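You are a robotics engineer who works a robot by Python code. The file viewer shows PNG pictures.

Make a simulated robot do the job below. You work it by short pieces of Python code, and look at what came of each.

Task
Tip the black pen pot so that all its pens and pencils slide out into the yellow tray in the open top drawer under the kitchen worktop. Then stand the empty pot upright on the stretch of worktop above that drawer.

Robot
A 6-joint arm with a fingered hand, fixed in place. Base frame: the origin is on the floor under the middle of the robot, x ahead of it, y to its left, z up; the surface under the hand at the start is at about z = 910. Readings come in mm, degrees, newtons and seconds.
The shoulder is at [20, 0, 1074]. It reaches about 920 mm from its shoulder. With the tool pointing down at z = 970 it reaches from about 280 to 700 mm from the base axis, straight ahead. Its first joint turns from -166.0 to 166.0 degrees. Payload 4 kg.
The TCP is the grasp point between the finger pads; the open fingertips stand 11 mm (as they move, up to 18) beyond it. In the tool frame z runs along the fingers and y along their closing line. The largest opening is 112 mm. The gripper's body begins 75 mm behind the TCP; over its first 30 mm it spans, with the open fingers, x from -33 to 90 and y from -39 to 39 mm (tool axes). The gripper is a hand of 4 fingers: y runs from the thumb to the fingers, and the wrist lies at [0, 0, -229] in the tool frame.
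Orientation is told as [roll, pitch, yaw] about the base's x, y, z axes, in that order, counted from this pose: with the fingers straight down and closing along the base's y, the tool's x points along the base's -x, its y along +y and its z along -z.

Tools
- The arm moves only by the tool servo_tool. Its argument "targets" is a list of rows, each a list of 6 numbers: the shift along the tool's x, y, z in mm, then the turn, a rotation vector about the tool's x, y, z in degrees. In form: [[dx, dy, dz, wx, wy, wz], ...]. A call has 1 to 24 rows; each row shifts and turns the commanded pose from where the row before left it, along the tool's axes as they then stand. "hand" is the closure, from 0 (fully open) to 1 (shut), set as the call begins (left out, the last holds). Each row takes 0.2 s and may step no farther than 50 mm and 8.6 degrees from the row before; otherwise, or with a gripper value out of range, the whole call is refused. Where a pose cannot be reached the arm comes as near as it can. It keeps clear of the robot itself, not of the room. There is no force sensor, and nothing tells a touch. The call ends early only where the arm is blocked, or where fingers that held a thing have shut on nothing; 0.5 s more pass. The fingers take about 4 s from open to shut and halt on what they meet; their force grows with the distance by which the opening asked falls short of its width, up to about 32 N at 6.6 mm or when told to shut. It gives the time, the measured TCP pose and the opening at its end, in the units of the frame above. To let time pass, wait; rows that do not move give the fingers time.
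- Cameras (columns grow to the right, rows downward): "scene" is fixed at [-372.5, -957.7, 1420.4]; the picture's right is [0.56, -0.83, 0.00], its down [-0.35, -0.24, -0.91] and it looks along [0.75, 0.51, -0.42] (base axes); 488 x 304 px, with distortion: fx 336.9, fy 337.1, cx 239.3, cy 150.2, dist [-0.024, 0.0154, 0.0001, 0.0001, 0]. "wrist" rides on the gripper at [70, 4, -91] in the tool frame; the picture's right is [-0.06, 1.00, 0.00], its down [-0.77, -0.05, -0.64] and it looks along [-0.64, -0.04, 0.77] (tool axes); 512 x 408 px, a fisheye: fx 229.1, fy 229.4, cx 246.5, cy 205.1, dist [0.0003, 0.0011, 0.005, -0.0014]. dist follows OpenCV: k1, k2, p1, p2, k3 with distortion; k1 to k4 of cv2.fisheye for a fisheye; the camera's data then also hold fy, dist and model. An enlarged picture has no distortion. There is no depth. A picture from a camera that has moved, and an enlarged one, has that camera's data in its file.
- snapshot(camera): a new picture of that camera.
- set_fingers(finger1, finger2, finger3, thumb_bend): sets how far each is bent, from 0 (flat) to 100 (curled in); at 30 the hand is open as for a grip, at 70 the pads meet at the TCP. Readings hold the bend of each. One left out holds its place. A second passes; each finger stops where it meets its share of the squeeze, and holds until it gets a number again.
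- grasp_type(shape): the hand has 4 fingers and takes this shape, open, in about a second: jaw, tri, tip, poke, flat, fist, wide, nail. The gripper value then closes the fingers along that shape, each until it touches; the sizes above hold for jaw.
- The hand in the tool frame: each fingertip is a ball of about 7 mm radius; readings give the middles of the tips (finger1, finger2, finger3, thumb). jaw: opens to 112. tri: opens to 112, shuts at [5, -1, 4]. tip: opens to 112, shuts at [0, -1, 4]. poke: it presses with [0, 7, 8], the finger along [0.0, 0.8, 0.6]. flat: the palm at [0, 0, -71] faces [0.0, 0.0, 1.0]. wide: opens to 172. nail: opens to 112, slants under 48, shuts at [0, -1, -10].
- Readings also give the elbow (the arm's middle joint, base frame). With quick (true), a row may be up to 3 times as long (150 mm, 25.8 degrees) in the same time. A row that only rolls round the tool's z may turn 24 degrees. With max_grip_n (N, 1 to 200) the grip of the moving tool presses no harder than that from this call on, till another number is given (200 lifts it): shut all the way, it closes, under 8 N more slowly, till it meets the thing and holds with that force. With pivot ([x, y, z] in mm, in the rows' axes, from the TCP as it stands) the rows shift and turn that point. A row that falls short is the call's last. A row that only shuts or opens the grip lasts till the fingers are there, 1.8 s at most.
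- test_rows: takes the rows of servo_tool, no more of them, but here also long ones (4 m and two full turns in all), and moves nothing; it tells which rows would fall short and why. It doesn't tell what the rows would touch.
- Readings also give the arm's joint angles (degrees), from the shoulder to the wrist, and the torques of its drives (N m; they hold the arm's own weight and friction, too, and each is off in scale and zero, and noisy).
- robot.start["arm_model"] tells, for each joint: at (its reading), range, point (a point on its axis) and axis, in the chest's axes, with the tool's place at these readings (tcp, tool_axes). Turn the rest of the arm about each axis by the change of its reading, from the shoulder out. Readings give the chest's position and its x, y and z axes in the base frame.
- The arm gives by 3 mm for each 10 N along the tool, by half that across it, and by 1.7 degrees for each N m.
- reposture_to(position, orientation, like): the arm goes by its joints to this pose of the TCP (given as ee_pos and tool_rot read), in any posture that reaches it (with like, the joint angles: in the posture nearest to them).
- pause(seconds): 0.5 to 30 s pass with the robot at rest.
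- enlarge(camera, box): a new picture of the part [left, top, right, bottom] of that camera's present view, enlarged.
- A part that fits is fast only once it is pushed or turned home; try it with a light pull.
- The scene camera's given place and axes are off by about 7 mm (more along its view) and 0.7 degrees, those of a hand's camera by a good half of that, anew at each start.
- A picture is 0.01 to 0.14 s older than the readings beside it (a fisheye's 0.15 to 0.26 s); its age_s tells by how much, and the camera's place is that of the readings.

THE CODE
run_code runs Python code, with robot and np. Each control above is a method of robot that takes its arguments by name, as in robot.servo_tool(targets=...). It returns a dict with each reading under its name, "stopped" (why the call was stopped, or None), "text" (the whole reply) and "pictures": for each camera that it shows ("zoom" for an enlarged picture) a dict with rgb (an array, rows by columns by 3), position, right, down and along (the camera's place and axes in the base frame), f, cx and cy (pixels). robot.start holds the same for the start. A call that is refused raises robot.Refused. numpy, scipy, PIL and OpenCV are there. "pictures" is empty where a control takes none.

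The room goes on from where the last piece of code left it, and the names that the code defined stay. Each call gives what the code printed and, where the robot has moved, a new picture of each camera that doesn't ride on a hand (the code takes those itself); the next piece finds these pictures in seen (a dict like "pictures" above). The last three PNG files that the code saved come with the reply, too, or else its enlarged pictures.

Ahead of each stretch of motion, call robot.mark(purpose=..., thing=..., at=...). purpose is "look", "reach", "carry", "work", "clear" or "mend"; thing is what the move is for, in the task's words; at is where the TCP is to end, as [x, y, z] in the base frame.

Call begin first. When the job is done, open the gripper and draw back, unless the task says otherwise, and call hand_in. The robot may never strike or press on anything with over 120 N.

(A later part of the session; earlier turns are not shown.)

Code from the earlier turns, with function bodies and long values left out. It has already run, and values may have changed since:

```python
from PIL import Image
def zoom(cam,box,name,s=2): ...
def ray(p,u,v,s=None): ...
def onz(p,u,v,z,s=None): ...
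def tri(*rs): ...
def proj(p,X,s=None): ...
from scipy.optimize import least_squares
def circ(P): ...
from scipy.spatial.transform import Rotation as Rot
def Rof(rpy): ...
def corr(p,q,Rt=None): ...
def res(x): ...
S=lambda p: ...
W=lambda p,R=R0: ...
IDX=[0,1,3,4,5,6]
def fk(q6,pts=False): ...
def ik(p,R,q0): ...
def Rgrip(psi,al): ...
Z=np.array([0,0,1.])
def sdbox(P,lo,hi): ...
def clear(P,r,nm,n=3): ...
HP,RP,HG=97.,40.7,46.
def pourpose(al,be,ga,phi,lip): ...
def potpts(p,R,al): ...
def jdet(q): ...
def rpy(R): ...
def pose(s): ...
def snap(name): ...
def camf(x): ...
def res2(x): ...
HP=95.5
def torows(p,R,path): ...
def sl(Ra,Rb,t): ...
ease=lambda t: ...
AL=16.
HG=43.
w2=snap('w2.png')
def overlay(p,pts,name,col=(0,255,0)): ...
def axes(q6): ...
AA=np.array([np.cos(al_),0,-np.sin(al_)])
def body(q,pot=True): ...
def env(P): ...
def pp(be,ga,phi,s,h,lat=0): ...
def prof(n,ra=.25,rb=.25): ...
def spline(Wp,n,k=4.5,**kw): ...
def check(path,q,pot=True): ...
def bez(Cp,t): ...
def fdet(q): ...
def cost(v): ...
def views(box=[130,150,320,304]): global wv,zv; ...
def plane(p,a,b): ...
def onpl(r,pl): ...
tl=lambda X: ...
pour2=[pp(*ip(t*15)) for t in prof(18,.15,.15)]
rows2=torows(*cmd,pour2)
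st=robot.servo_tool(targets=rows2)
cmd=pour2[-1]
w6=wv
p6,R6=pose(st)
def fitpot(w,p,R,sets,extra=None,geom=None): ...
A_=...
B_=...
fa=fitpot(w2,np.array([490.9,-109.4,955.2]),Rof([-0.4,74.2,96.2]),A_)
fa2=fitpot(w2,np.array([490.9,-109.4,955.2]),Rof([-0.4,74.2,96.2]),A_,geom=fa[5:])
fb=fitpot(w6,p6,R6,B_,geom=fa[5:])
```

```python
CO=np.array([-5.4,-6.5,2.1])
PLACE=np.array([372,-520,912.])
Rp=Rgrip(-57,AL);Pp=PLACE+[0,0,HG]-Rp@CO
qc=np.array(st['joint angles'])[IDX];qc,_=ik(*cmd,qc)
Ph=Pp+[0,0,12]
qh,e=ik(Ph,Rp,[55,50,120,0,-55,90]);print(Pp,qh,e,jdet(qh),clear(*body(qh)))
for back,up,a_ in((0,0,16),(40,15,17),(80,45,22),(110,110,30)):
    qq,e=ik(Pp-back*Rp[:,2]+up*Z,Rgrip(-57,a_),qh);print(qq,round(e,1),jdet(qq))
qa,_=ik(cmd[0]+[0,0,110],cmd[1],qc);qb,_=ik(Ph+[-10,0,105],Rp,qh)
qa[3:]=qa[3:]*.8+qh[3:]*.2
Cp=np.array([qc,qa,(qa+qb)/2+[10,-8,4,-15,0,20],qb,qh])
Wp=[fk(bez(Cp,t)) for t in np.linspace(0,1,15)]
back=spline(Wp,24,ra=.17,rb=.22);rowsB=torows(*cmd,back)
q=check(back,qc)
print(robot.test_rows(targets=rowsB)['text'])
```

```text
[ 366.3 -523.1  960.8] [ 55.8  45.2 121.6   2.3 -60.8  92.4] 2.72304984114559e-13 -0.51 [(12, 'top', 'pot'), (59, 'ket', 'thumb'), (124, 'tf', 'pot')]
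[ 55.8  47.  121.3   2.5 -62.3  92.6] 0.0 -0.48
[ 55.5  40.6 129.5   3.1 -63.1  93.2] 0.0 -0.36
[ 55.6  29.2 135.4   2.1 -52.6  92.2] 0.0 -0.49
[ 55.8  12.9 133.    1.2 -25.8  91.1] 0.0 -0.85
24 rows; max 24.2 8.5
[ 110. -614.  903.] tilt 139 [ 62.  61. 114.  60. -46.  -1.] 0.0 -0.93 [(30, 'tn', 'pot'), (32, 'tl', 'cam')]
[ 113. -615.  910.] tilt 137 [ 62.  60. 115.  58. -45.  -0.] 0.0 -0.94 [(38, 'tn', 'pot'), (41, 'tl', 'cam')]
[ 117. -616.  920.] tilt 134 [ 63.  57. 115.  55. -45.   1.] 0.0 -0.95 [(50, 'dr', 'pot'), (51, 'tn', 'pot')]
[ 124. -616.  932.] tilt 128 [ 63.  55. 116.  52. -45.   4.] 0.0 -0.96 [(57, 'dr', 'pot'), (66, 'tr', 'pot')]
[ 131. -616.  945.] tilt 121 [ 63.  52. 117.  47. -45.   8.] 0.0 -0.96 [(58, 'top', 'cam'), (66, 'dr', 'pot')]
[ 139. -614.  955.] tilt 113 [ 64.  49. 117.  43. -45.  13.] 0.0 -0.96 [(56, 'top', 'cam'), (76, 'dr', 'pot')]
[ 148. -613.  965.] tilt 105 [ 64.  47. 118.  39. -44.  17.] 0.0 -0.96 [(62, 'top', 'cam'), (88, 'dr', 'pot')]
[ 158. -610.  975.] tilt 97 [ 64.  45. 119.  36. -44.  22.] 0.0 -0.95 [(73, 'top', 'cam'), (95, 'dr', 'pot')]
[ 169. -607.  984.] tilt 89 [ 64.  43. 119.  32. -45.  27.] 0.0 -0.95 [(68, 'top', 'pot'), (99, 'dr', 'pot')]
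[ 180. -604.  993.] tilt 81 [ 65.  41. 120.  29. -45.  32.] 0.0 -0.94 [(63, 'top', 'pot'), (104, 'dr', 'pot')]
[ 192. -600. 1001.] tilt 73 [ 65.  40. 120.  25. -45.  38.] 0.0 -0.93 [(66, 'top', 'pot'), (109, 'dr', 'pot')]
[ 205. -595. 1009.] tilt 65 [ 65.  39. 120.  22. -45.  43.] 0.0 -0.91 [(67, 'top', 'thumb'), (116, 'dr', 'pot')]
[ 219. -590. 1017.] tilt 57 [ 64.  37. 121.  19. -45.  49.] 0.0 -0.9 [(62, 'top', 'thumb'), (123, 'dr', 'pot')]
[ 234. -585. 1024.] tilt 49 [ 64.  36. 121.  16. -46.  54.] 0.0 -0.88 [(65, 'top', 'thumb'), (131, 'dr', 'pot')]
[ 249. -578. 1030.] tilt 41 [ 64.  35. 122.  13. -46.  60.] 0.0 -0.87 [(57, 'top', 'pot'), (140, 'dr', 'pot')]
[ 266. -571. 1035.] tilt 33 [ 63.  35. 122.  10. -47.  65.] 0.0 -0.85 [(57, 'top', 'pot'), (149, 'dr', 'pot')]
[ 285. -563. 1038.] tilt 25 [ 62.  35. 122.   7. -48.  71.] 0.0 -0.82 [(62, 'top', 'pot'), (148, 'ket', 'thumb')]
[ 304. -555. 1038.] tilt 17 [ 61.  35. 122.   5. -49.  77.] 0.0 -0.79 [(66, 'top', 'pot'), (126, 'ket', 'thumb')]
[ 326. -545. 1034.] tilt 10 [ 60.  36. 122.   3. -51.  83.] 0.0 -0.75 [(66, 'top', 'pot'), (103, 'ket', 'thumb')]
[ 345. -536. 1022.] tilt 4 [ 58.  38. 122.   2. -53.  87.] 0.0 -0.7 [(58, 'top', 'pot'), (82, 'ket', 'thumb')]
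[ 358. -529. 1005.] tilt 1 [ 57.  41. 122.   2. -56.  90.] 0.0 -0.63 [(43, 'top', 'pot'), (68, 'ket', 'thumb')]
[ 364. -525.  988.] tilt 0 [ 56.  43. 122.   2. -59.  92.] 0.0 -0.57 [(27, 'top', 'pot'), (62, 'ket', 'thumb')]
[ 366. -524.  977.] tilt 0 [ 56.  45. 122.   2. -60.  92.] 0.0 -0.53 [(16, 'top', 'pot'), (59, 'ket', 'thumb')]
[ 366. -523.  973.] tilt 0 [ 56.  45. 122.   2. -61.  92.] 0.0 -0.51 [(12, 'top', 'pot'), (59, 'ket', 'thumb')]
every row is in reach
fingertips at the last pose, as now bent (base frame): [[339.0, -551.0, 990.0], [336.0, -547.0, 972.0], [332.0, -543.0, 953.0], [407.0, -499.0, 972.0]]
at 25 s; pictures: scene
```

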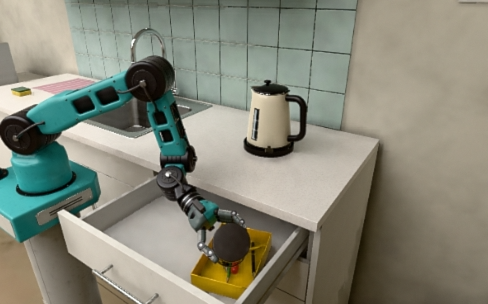

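```python
robot.mark(purpose='carry',thing='empty pen pot to the worktop above the drawer',at=Pp.tolist())
st=robot.servo_tool(targets=rowsB);print(st['text']);cmd=back[-1];print(cmd[0],rpy(cmd[1]))
views([205,125,305,200])
zt2=zoom('scene',[170,215,300,304],'zt2.png',3)
w7=wv;p7,R7=pose(st)
```

```text
t: 29.8
ee_pos: [366.4, -521.7, 971.9]
tool_rot: [-0.3, 73.8, 122.5]
finger_gap: 66.4
shape: jaw
bend: [47.0, 47.0, 46.0, 44.0]
fingertips: [[18.8, 39.8, 4.2], [-0.1, 40.2, 4.0], [-19.1, 39.9, 3.6], [-0.1, -46.9, 2.9]]
joint angles: [55.5, 45.1, 0.0, 121.7, 3.1, -60.6, 93.3]
joint torques: [-0.16, -21.91, -1.21, -1.73, 0.17, -1.19, 0.1]
elbow: [191.3, -248.2, 1320.9]
joints allow a turn about the tool's z of: [80.0, -260.0]
chest position: [-1.4, 0.7, 1075.1]
chest axes: [[1.0, 0.0, 0.0], [0.0, 1.0, 0.0], [0.0, 0.0, 1.0]]
[ 366.3 -523.1  972.8] [ -0.  74. 123.]
z.png {'position': array([-372.5, -957.7, 1420.4]), 'right': array([ 0.6, -0.8,  0. ]), 'down': array([-0.3, -0.2, -0.9]), 'along': array([ 0.8,  0.5, -0.4]), 'f': 1383.8, 'cx': 179.3, 'cy': 103.3, 'age_s': 0.104, 's': 3} (308, 488, 3)
zt2.png {'position': array([-372.5, -957.7, 1420.4]), 'right': array([ 0.6, -0.8,  0. ]), 'down': array([-0.3, -0.2, -0.9]), 'along': array([ 0.8,  0.5, -0.4]), 'f': 1158.8, 'cx': 258.8, 'cy': -223.2, 'age_s': 0.104, 's': 3} (308, 488, 3)
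at 30 s; pictures: scene, w.png, z.png, zt2.png
```

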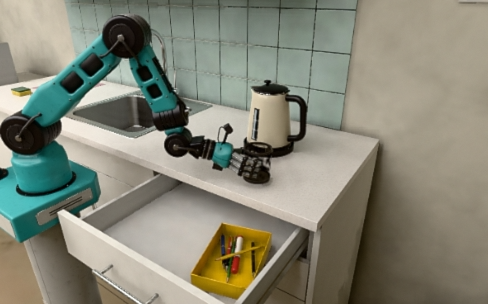

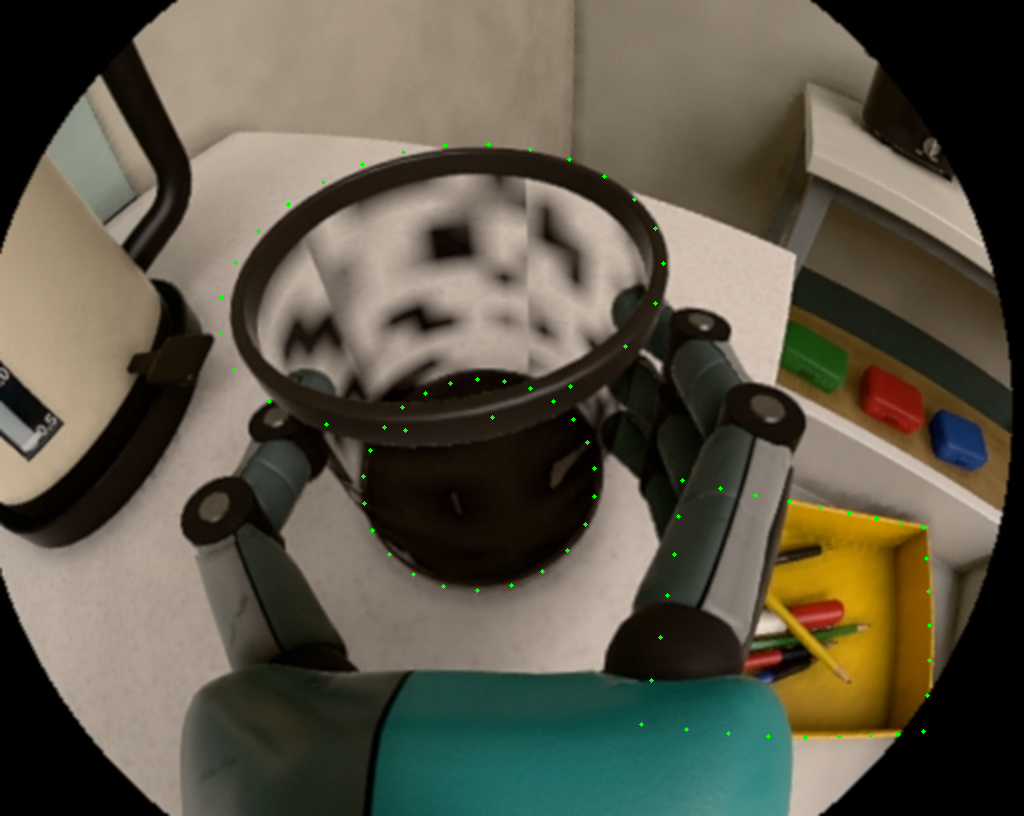

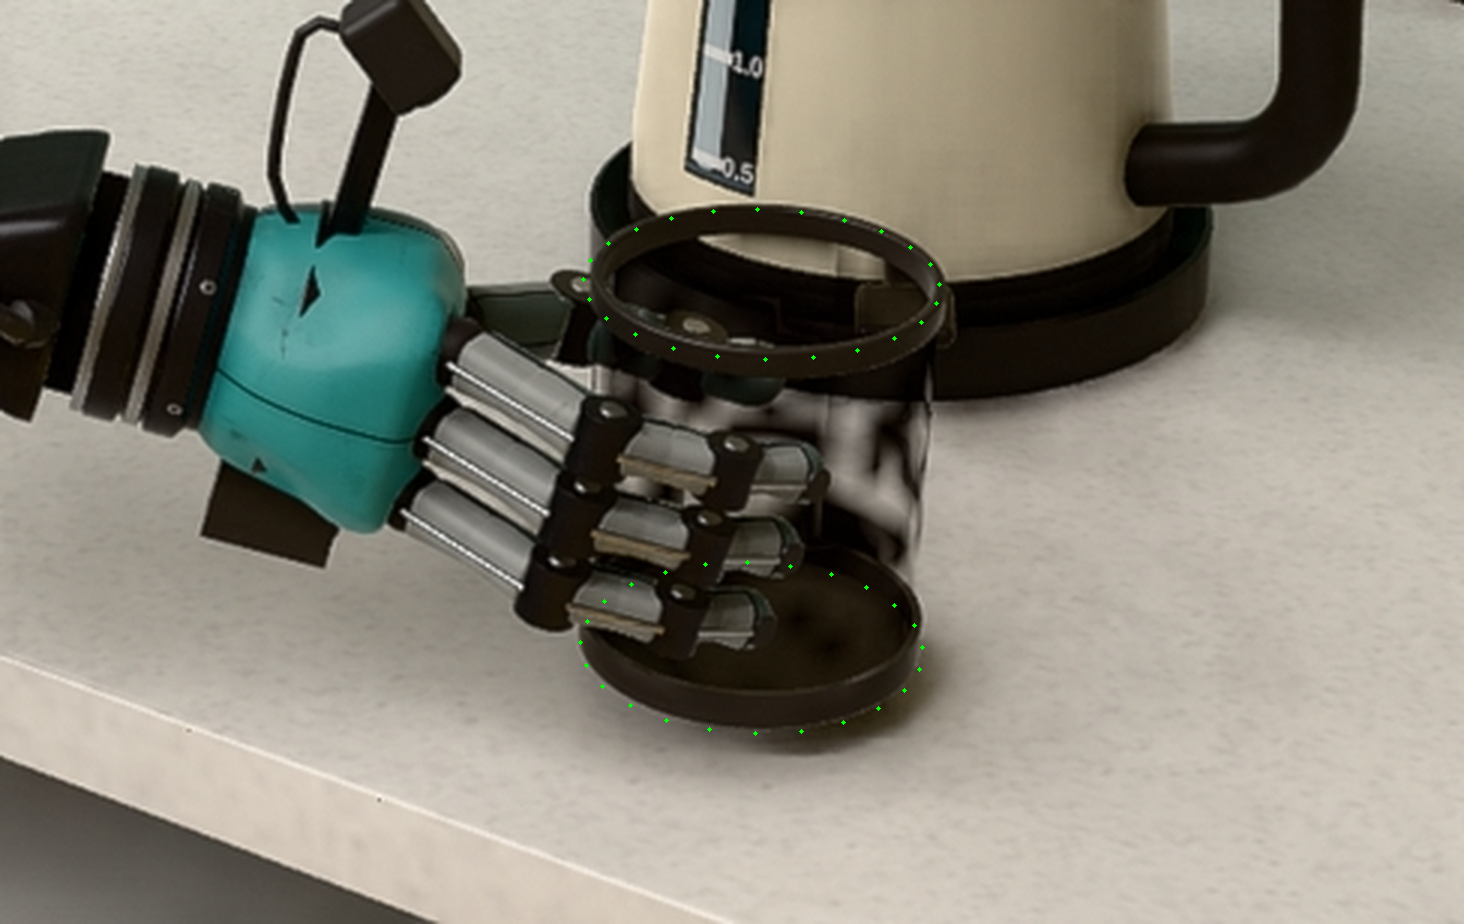

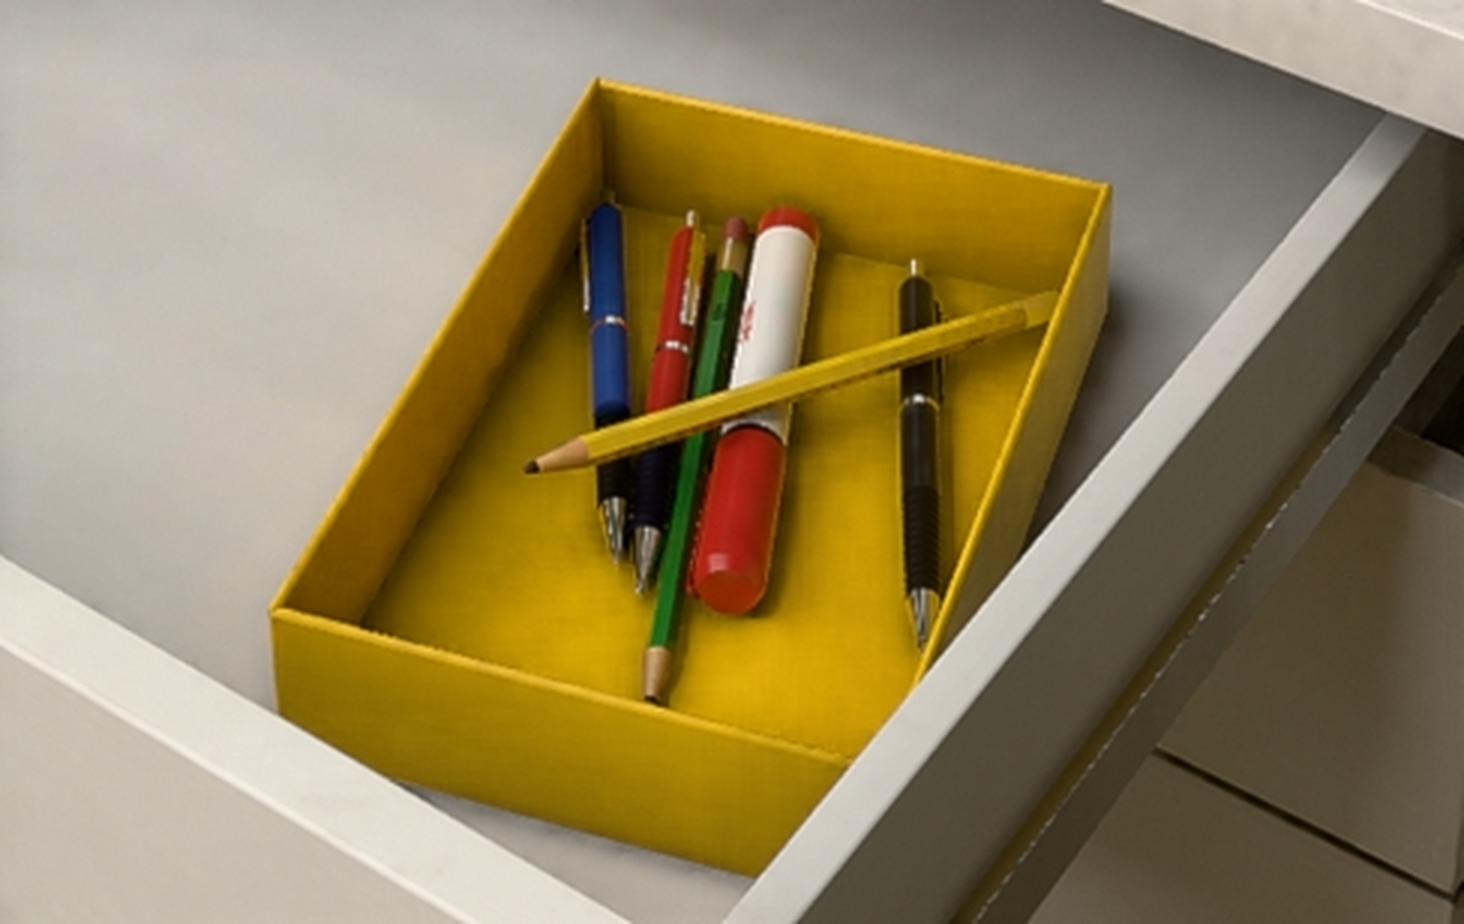

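```python
dn=[(cmd[0]-d*Z,Rp) for d in(4,9,12,13)]
st=robot.servo_tool(targets=torows(*cmd,dn));print(st['text']);cmd=dn[-1];print(cmd[0])
views([205,125,305,200])
```

```text
4 rows; max 5.0 0.0
t: 31.0
ee_pos: [366.1, -521.6, 960.6]
tool_rot: [0.1, 74.1, 122.9]
finger_gap: 66.4
shape: jaw
bend: [47.0, 47.0, 46.0, 44.0]
fingertips: [[18.8, 39.8, 4.2], [-0.1, 40.2, 4.0], [-19.1, 39.9, 3.6], [-0.1, -46.9, 2.9]]
joint angles: [55.5, 47.0, 0.0, 121.4, 3.2, -62.4, 93.3]
joint torques: [-0.1, -20.41, -1.12, -0.35, -0.01, -0.26, 0.13]
elbow: [195.2, -253.2, 1310.7]
joints allow a turn about the tool's z of: [80.0, -260.0]
chest position: [-1.4, 0.7, 1075.1]
chest axes: [[1.0, 0.0, 0.0], [0.0, 1.0, 0.0], [0.0, 0.0, 1.0]]
[ 366.3 -523.1  959.8]
z.png {'position': array([-372.5, -957.7, 1420.4]), 'right': array([ 0.6, -0.8,  0. ]), 'down': array([-0.3, -0.2, -0.9]), 'along': array([ 0.8,  0.5, -0.4]), 'f': 1383.8, 'cx': 179.3, 'cy': 103.3, 'age_s': 0.119, 's': 3} (308, 488, 3)
at 31 s; pictures: scene, w.png, z.png
```

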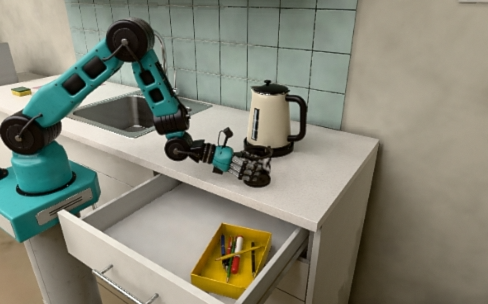

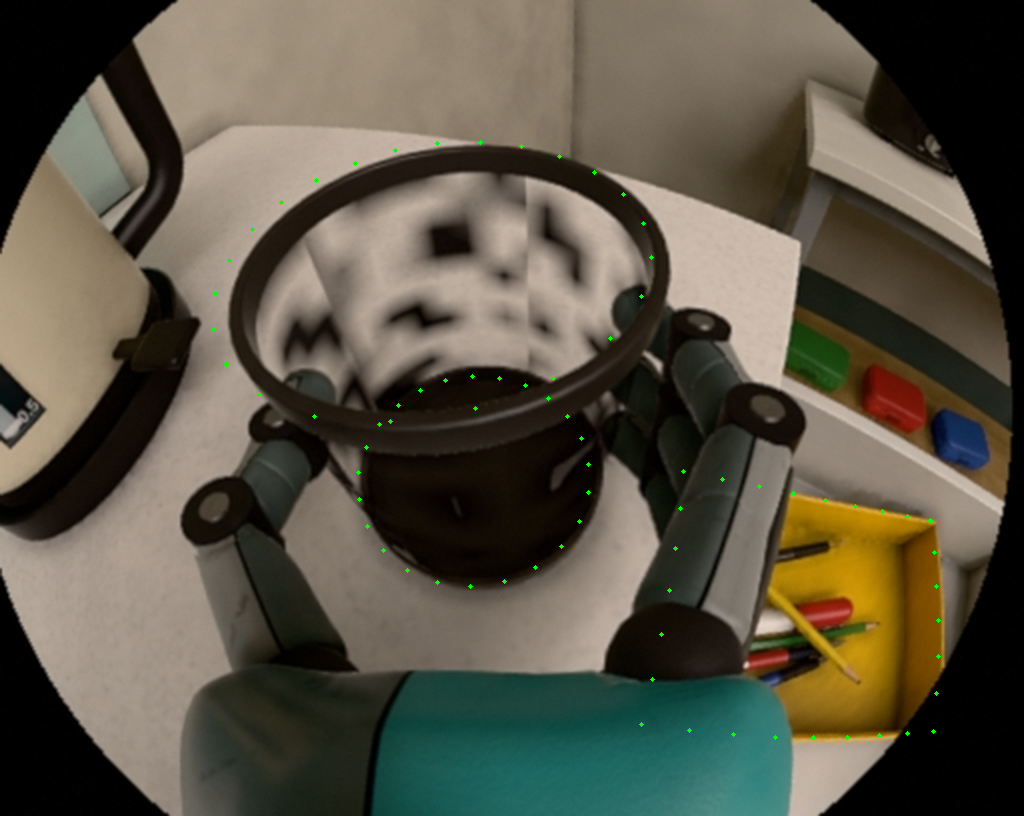

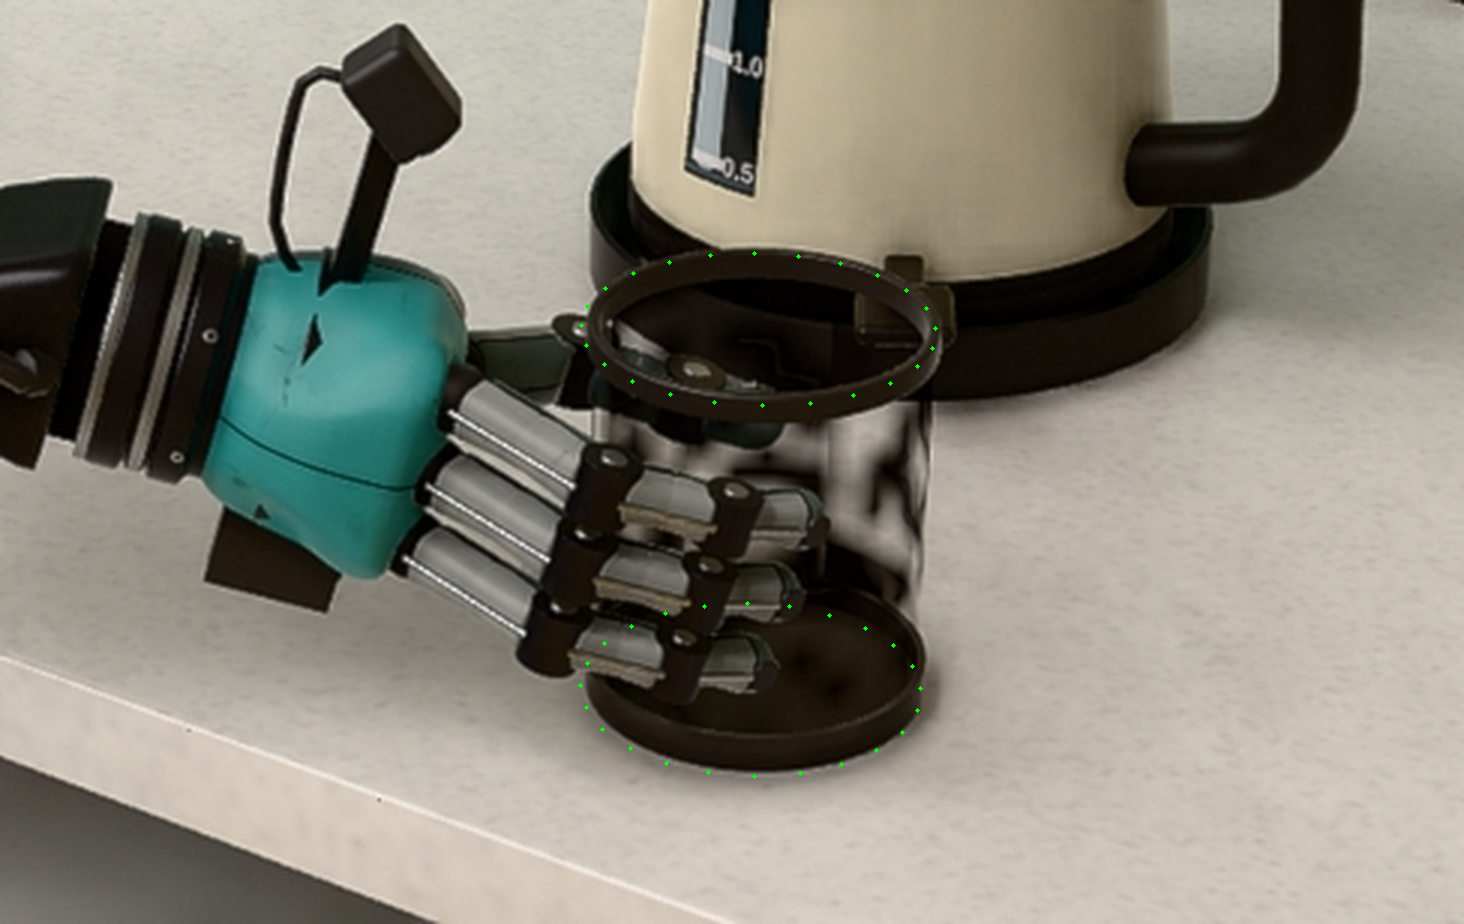

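```python
Wp=[cmd]+[(cmd[0]-b*Rp[:,2]+u*Z-3*Rp[:,1],Rgrip(-57,a_)) for b,u,a_ in((40,12,17),(80,45,22),(110,110,30))]
out=spline(Wp,9);rowsO=torows(*cmd,out)
tr=robot.test_rows(targets=rowsO);print(tr['text'])
robot.mark(purpose='clear',thing='empty pen pot',at=out[-1][0].tolist())
st=robot.servo_tool(targets=[[0]*6],hand=0);print(st['t'],st['finger_gap'],st['fingertips'])
if st['finger_gap']>102 and 'every row' in tr['text']:
    st=robot.servo_tool(targets=rowsO);print(st['text']);cmd=out[-1]
w8=snap('w.png');zoom('scene',[190,75,330,200],'z.png',3);zoom('scene',[170,215,300,304],'zt2.png',2)
```

```text
9 rows; max 27.3 2.7
every row is in reach
fingertips at the last pose, as now bent (base frame): [[286.0, -464.0, 1114.0], [280.0, -457.0, 1098.0], [274.0, -449.0, 1082.0], [352.0, -409.0, 1098.0]]
32.8 112.1 [[18.8, 63.3, 5.2], [-0.3, 63.1, 4.4], [-19.1, 62.7, 4.6], [0.5, -64.1, 2.8]]
t: 35.0
ee_pos: [309.7, -432.4, 1099.0]
tool_rot: [0.5, 60.0, 123.3]
finger_gap: 112.1
shape: jaw
bend: [30.0, 29.0, 30.0, 29.0]
fingertips: [[18.8, 63.3, 5.2], [-0.3, 63.4, 5.1], [-19.1, 62.7, 4.6], [0.5, -64.1, 2.8]]
joint angles: [54.8, 13.1, 0.0, 133.2, 2.4, -26.3, 92.0]
joint torques: [-0.11, -13.28, -1.34, -2.86, 0.1, -0.8, 0.09]
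elbow: [92.5, -101.4, 1444.4]
joints allow a turn about the tool's z of: [80.0, -260.0]
chest position: [-1.4, 0.7, 1075.1]
chest axes: [[1.0, 0.0, 0.0], [0.0, 1.0, 0.0], [0.0, 0.0, 1.0]]
z.png {'position': array([-372.5, -957.7, 1420.4]), 'right': array([ 0.6, -0.8,  0. ]), 'down': array([-0.3, -0.2, -0.9]), 'along': array([ 0.8,  0.5, -0.4]), 'f': 829.2, 'cx': 192.8, 'cy': 185.4, 'age_s': 0.116, 's': 3} (308, 488, 3)
zt2.png {'position': array([-372.5, -957.7, 1420.4]), 'right': array([ 0.6, -0.8,  0. ]), 'down': array([-0.3, -0.2, -0.9]), 'along': array([ 0.8,  0.5, -0.4]), 'f': 1158.8, 'cx': 258.8, 'cy': -223.2, 'age_s': 0.116, 's': 2} (308, 488, 3)
at 35 s; pictures: scene, w.png, z.png, zt2.png
```

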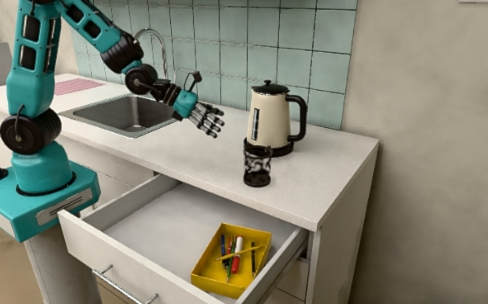

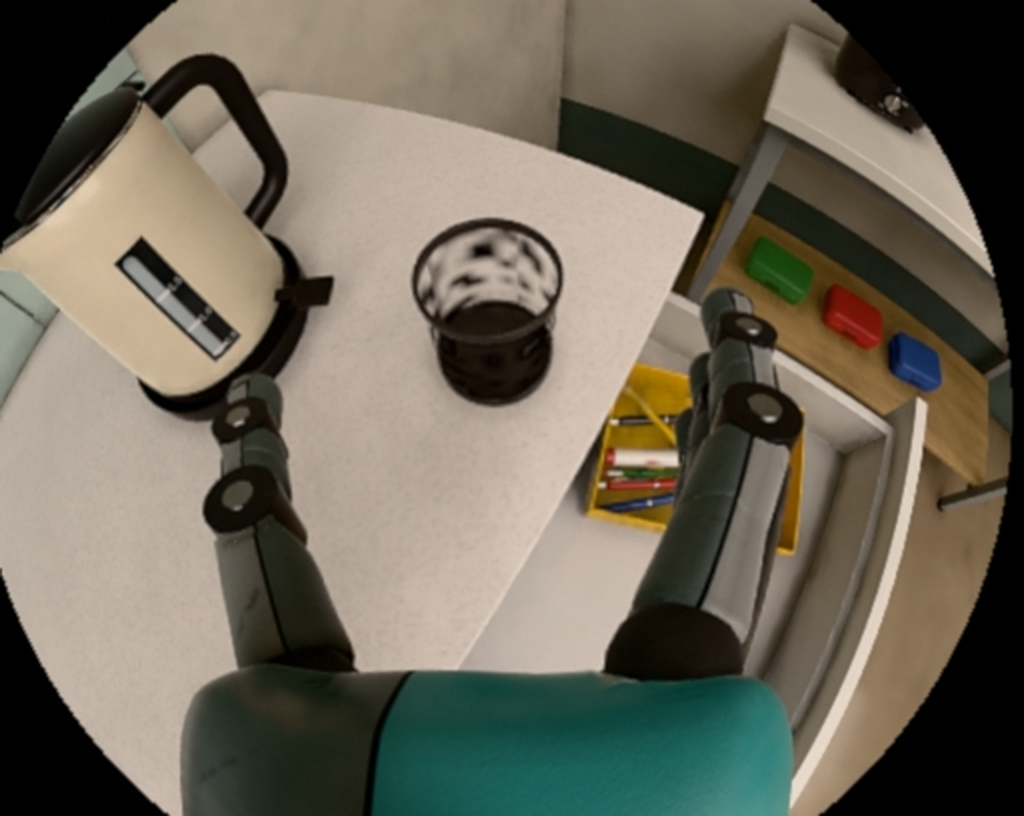

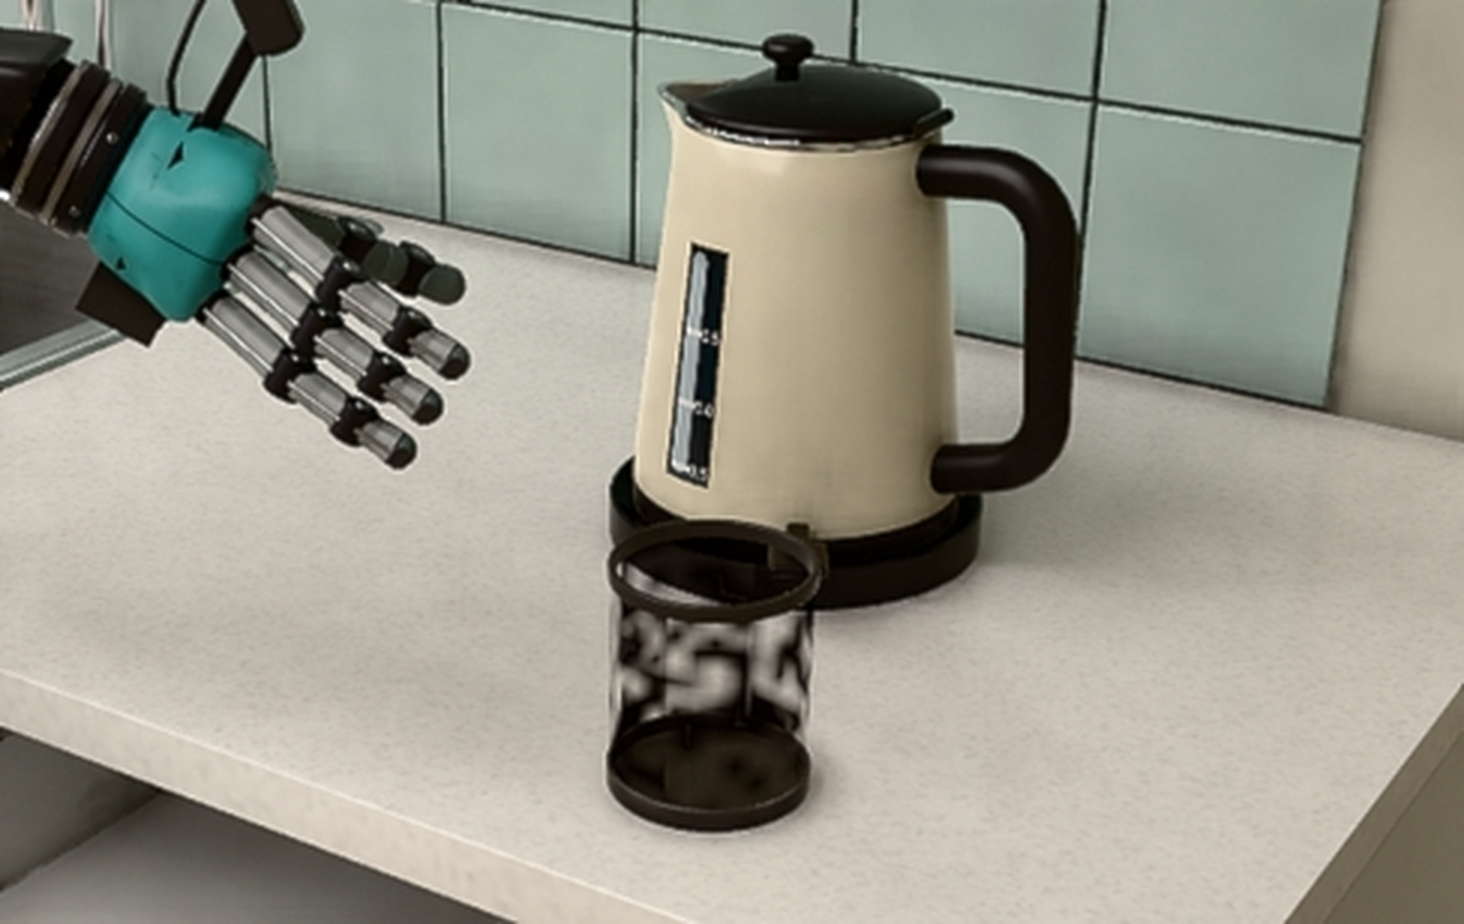

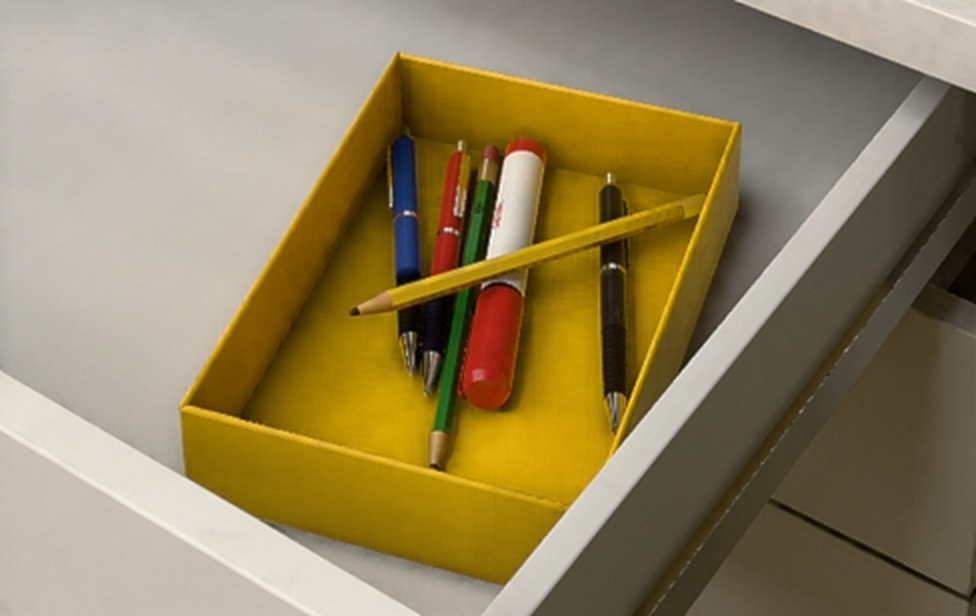

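Request:
hand_in()

```text
Handed in.
```

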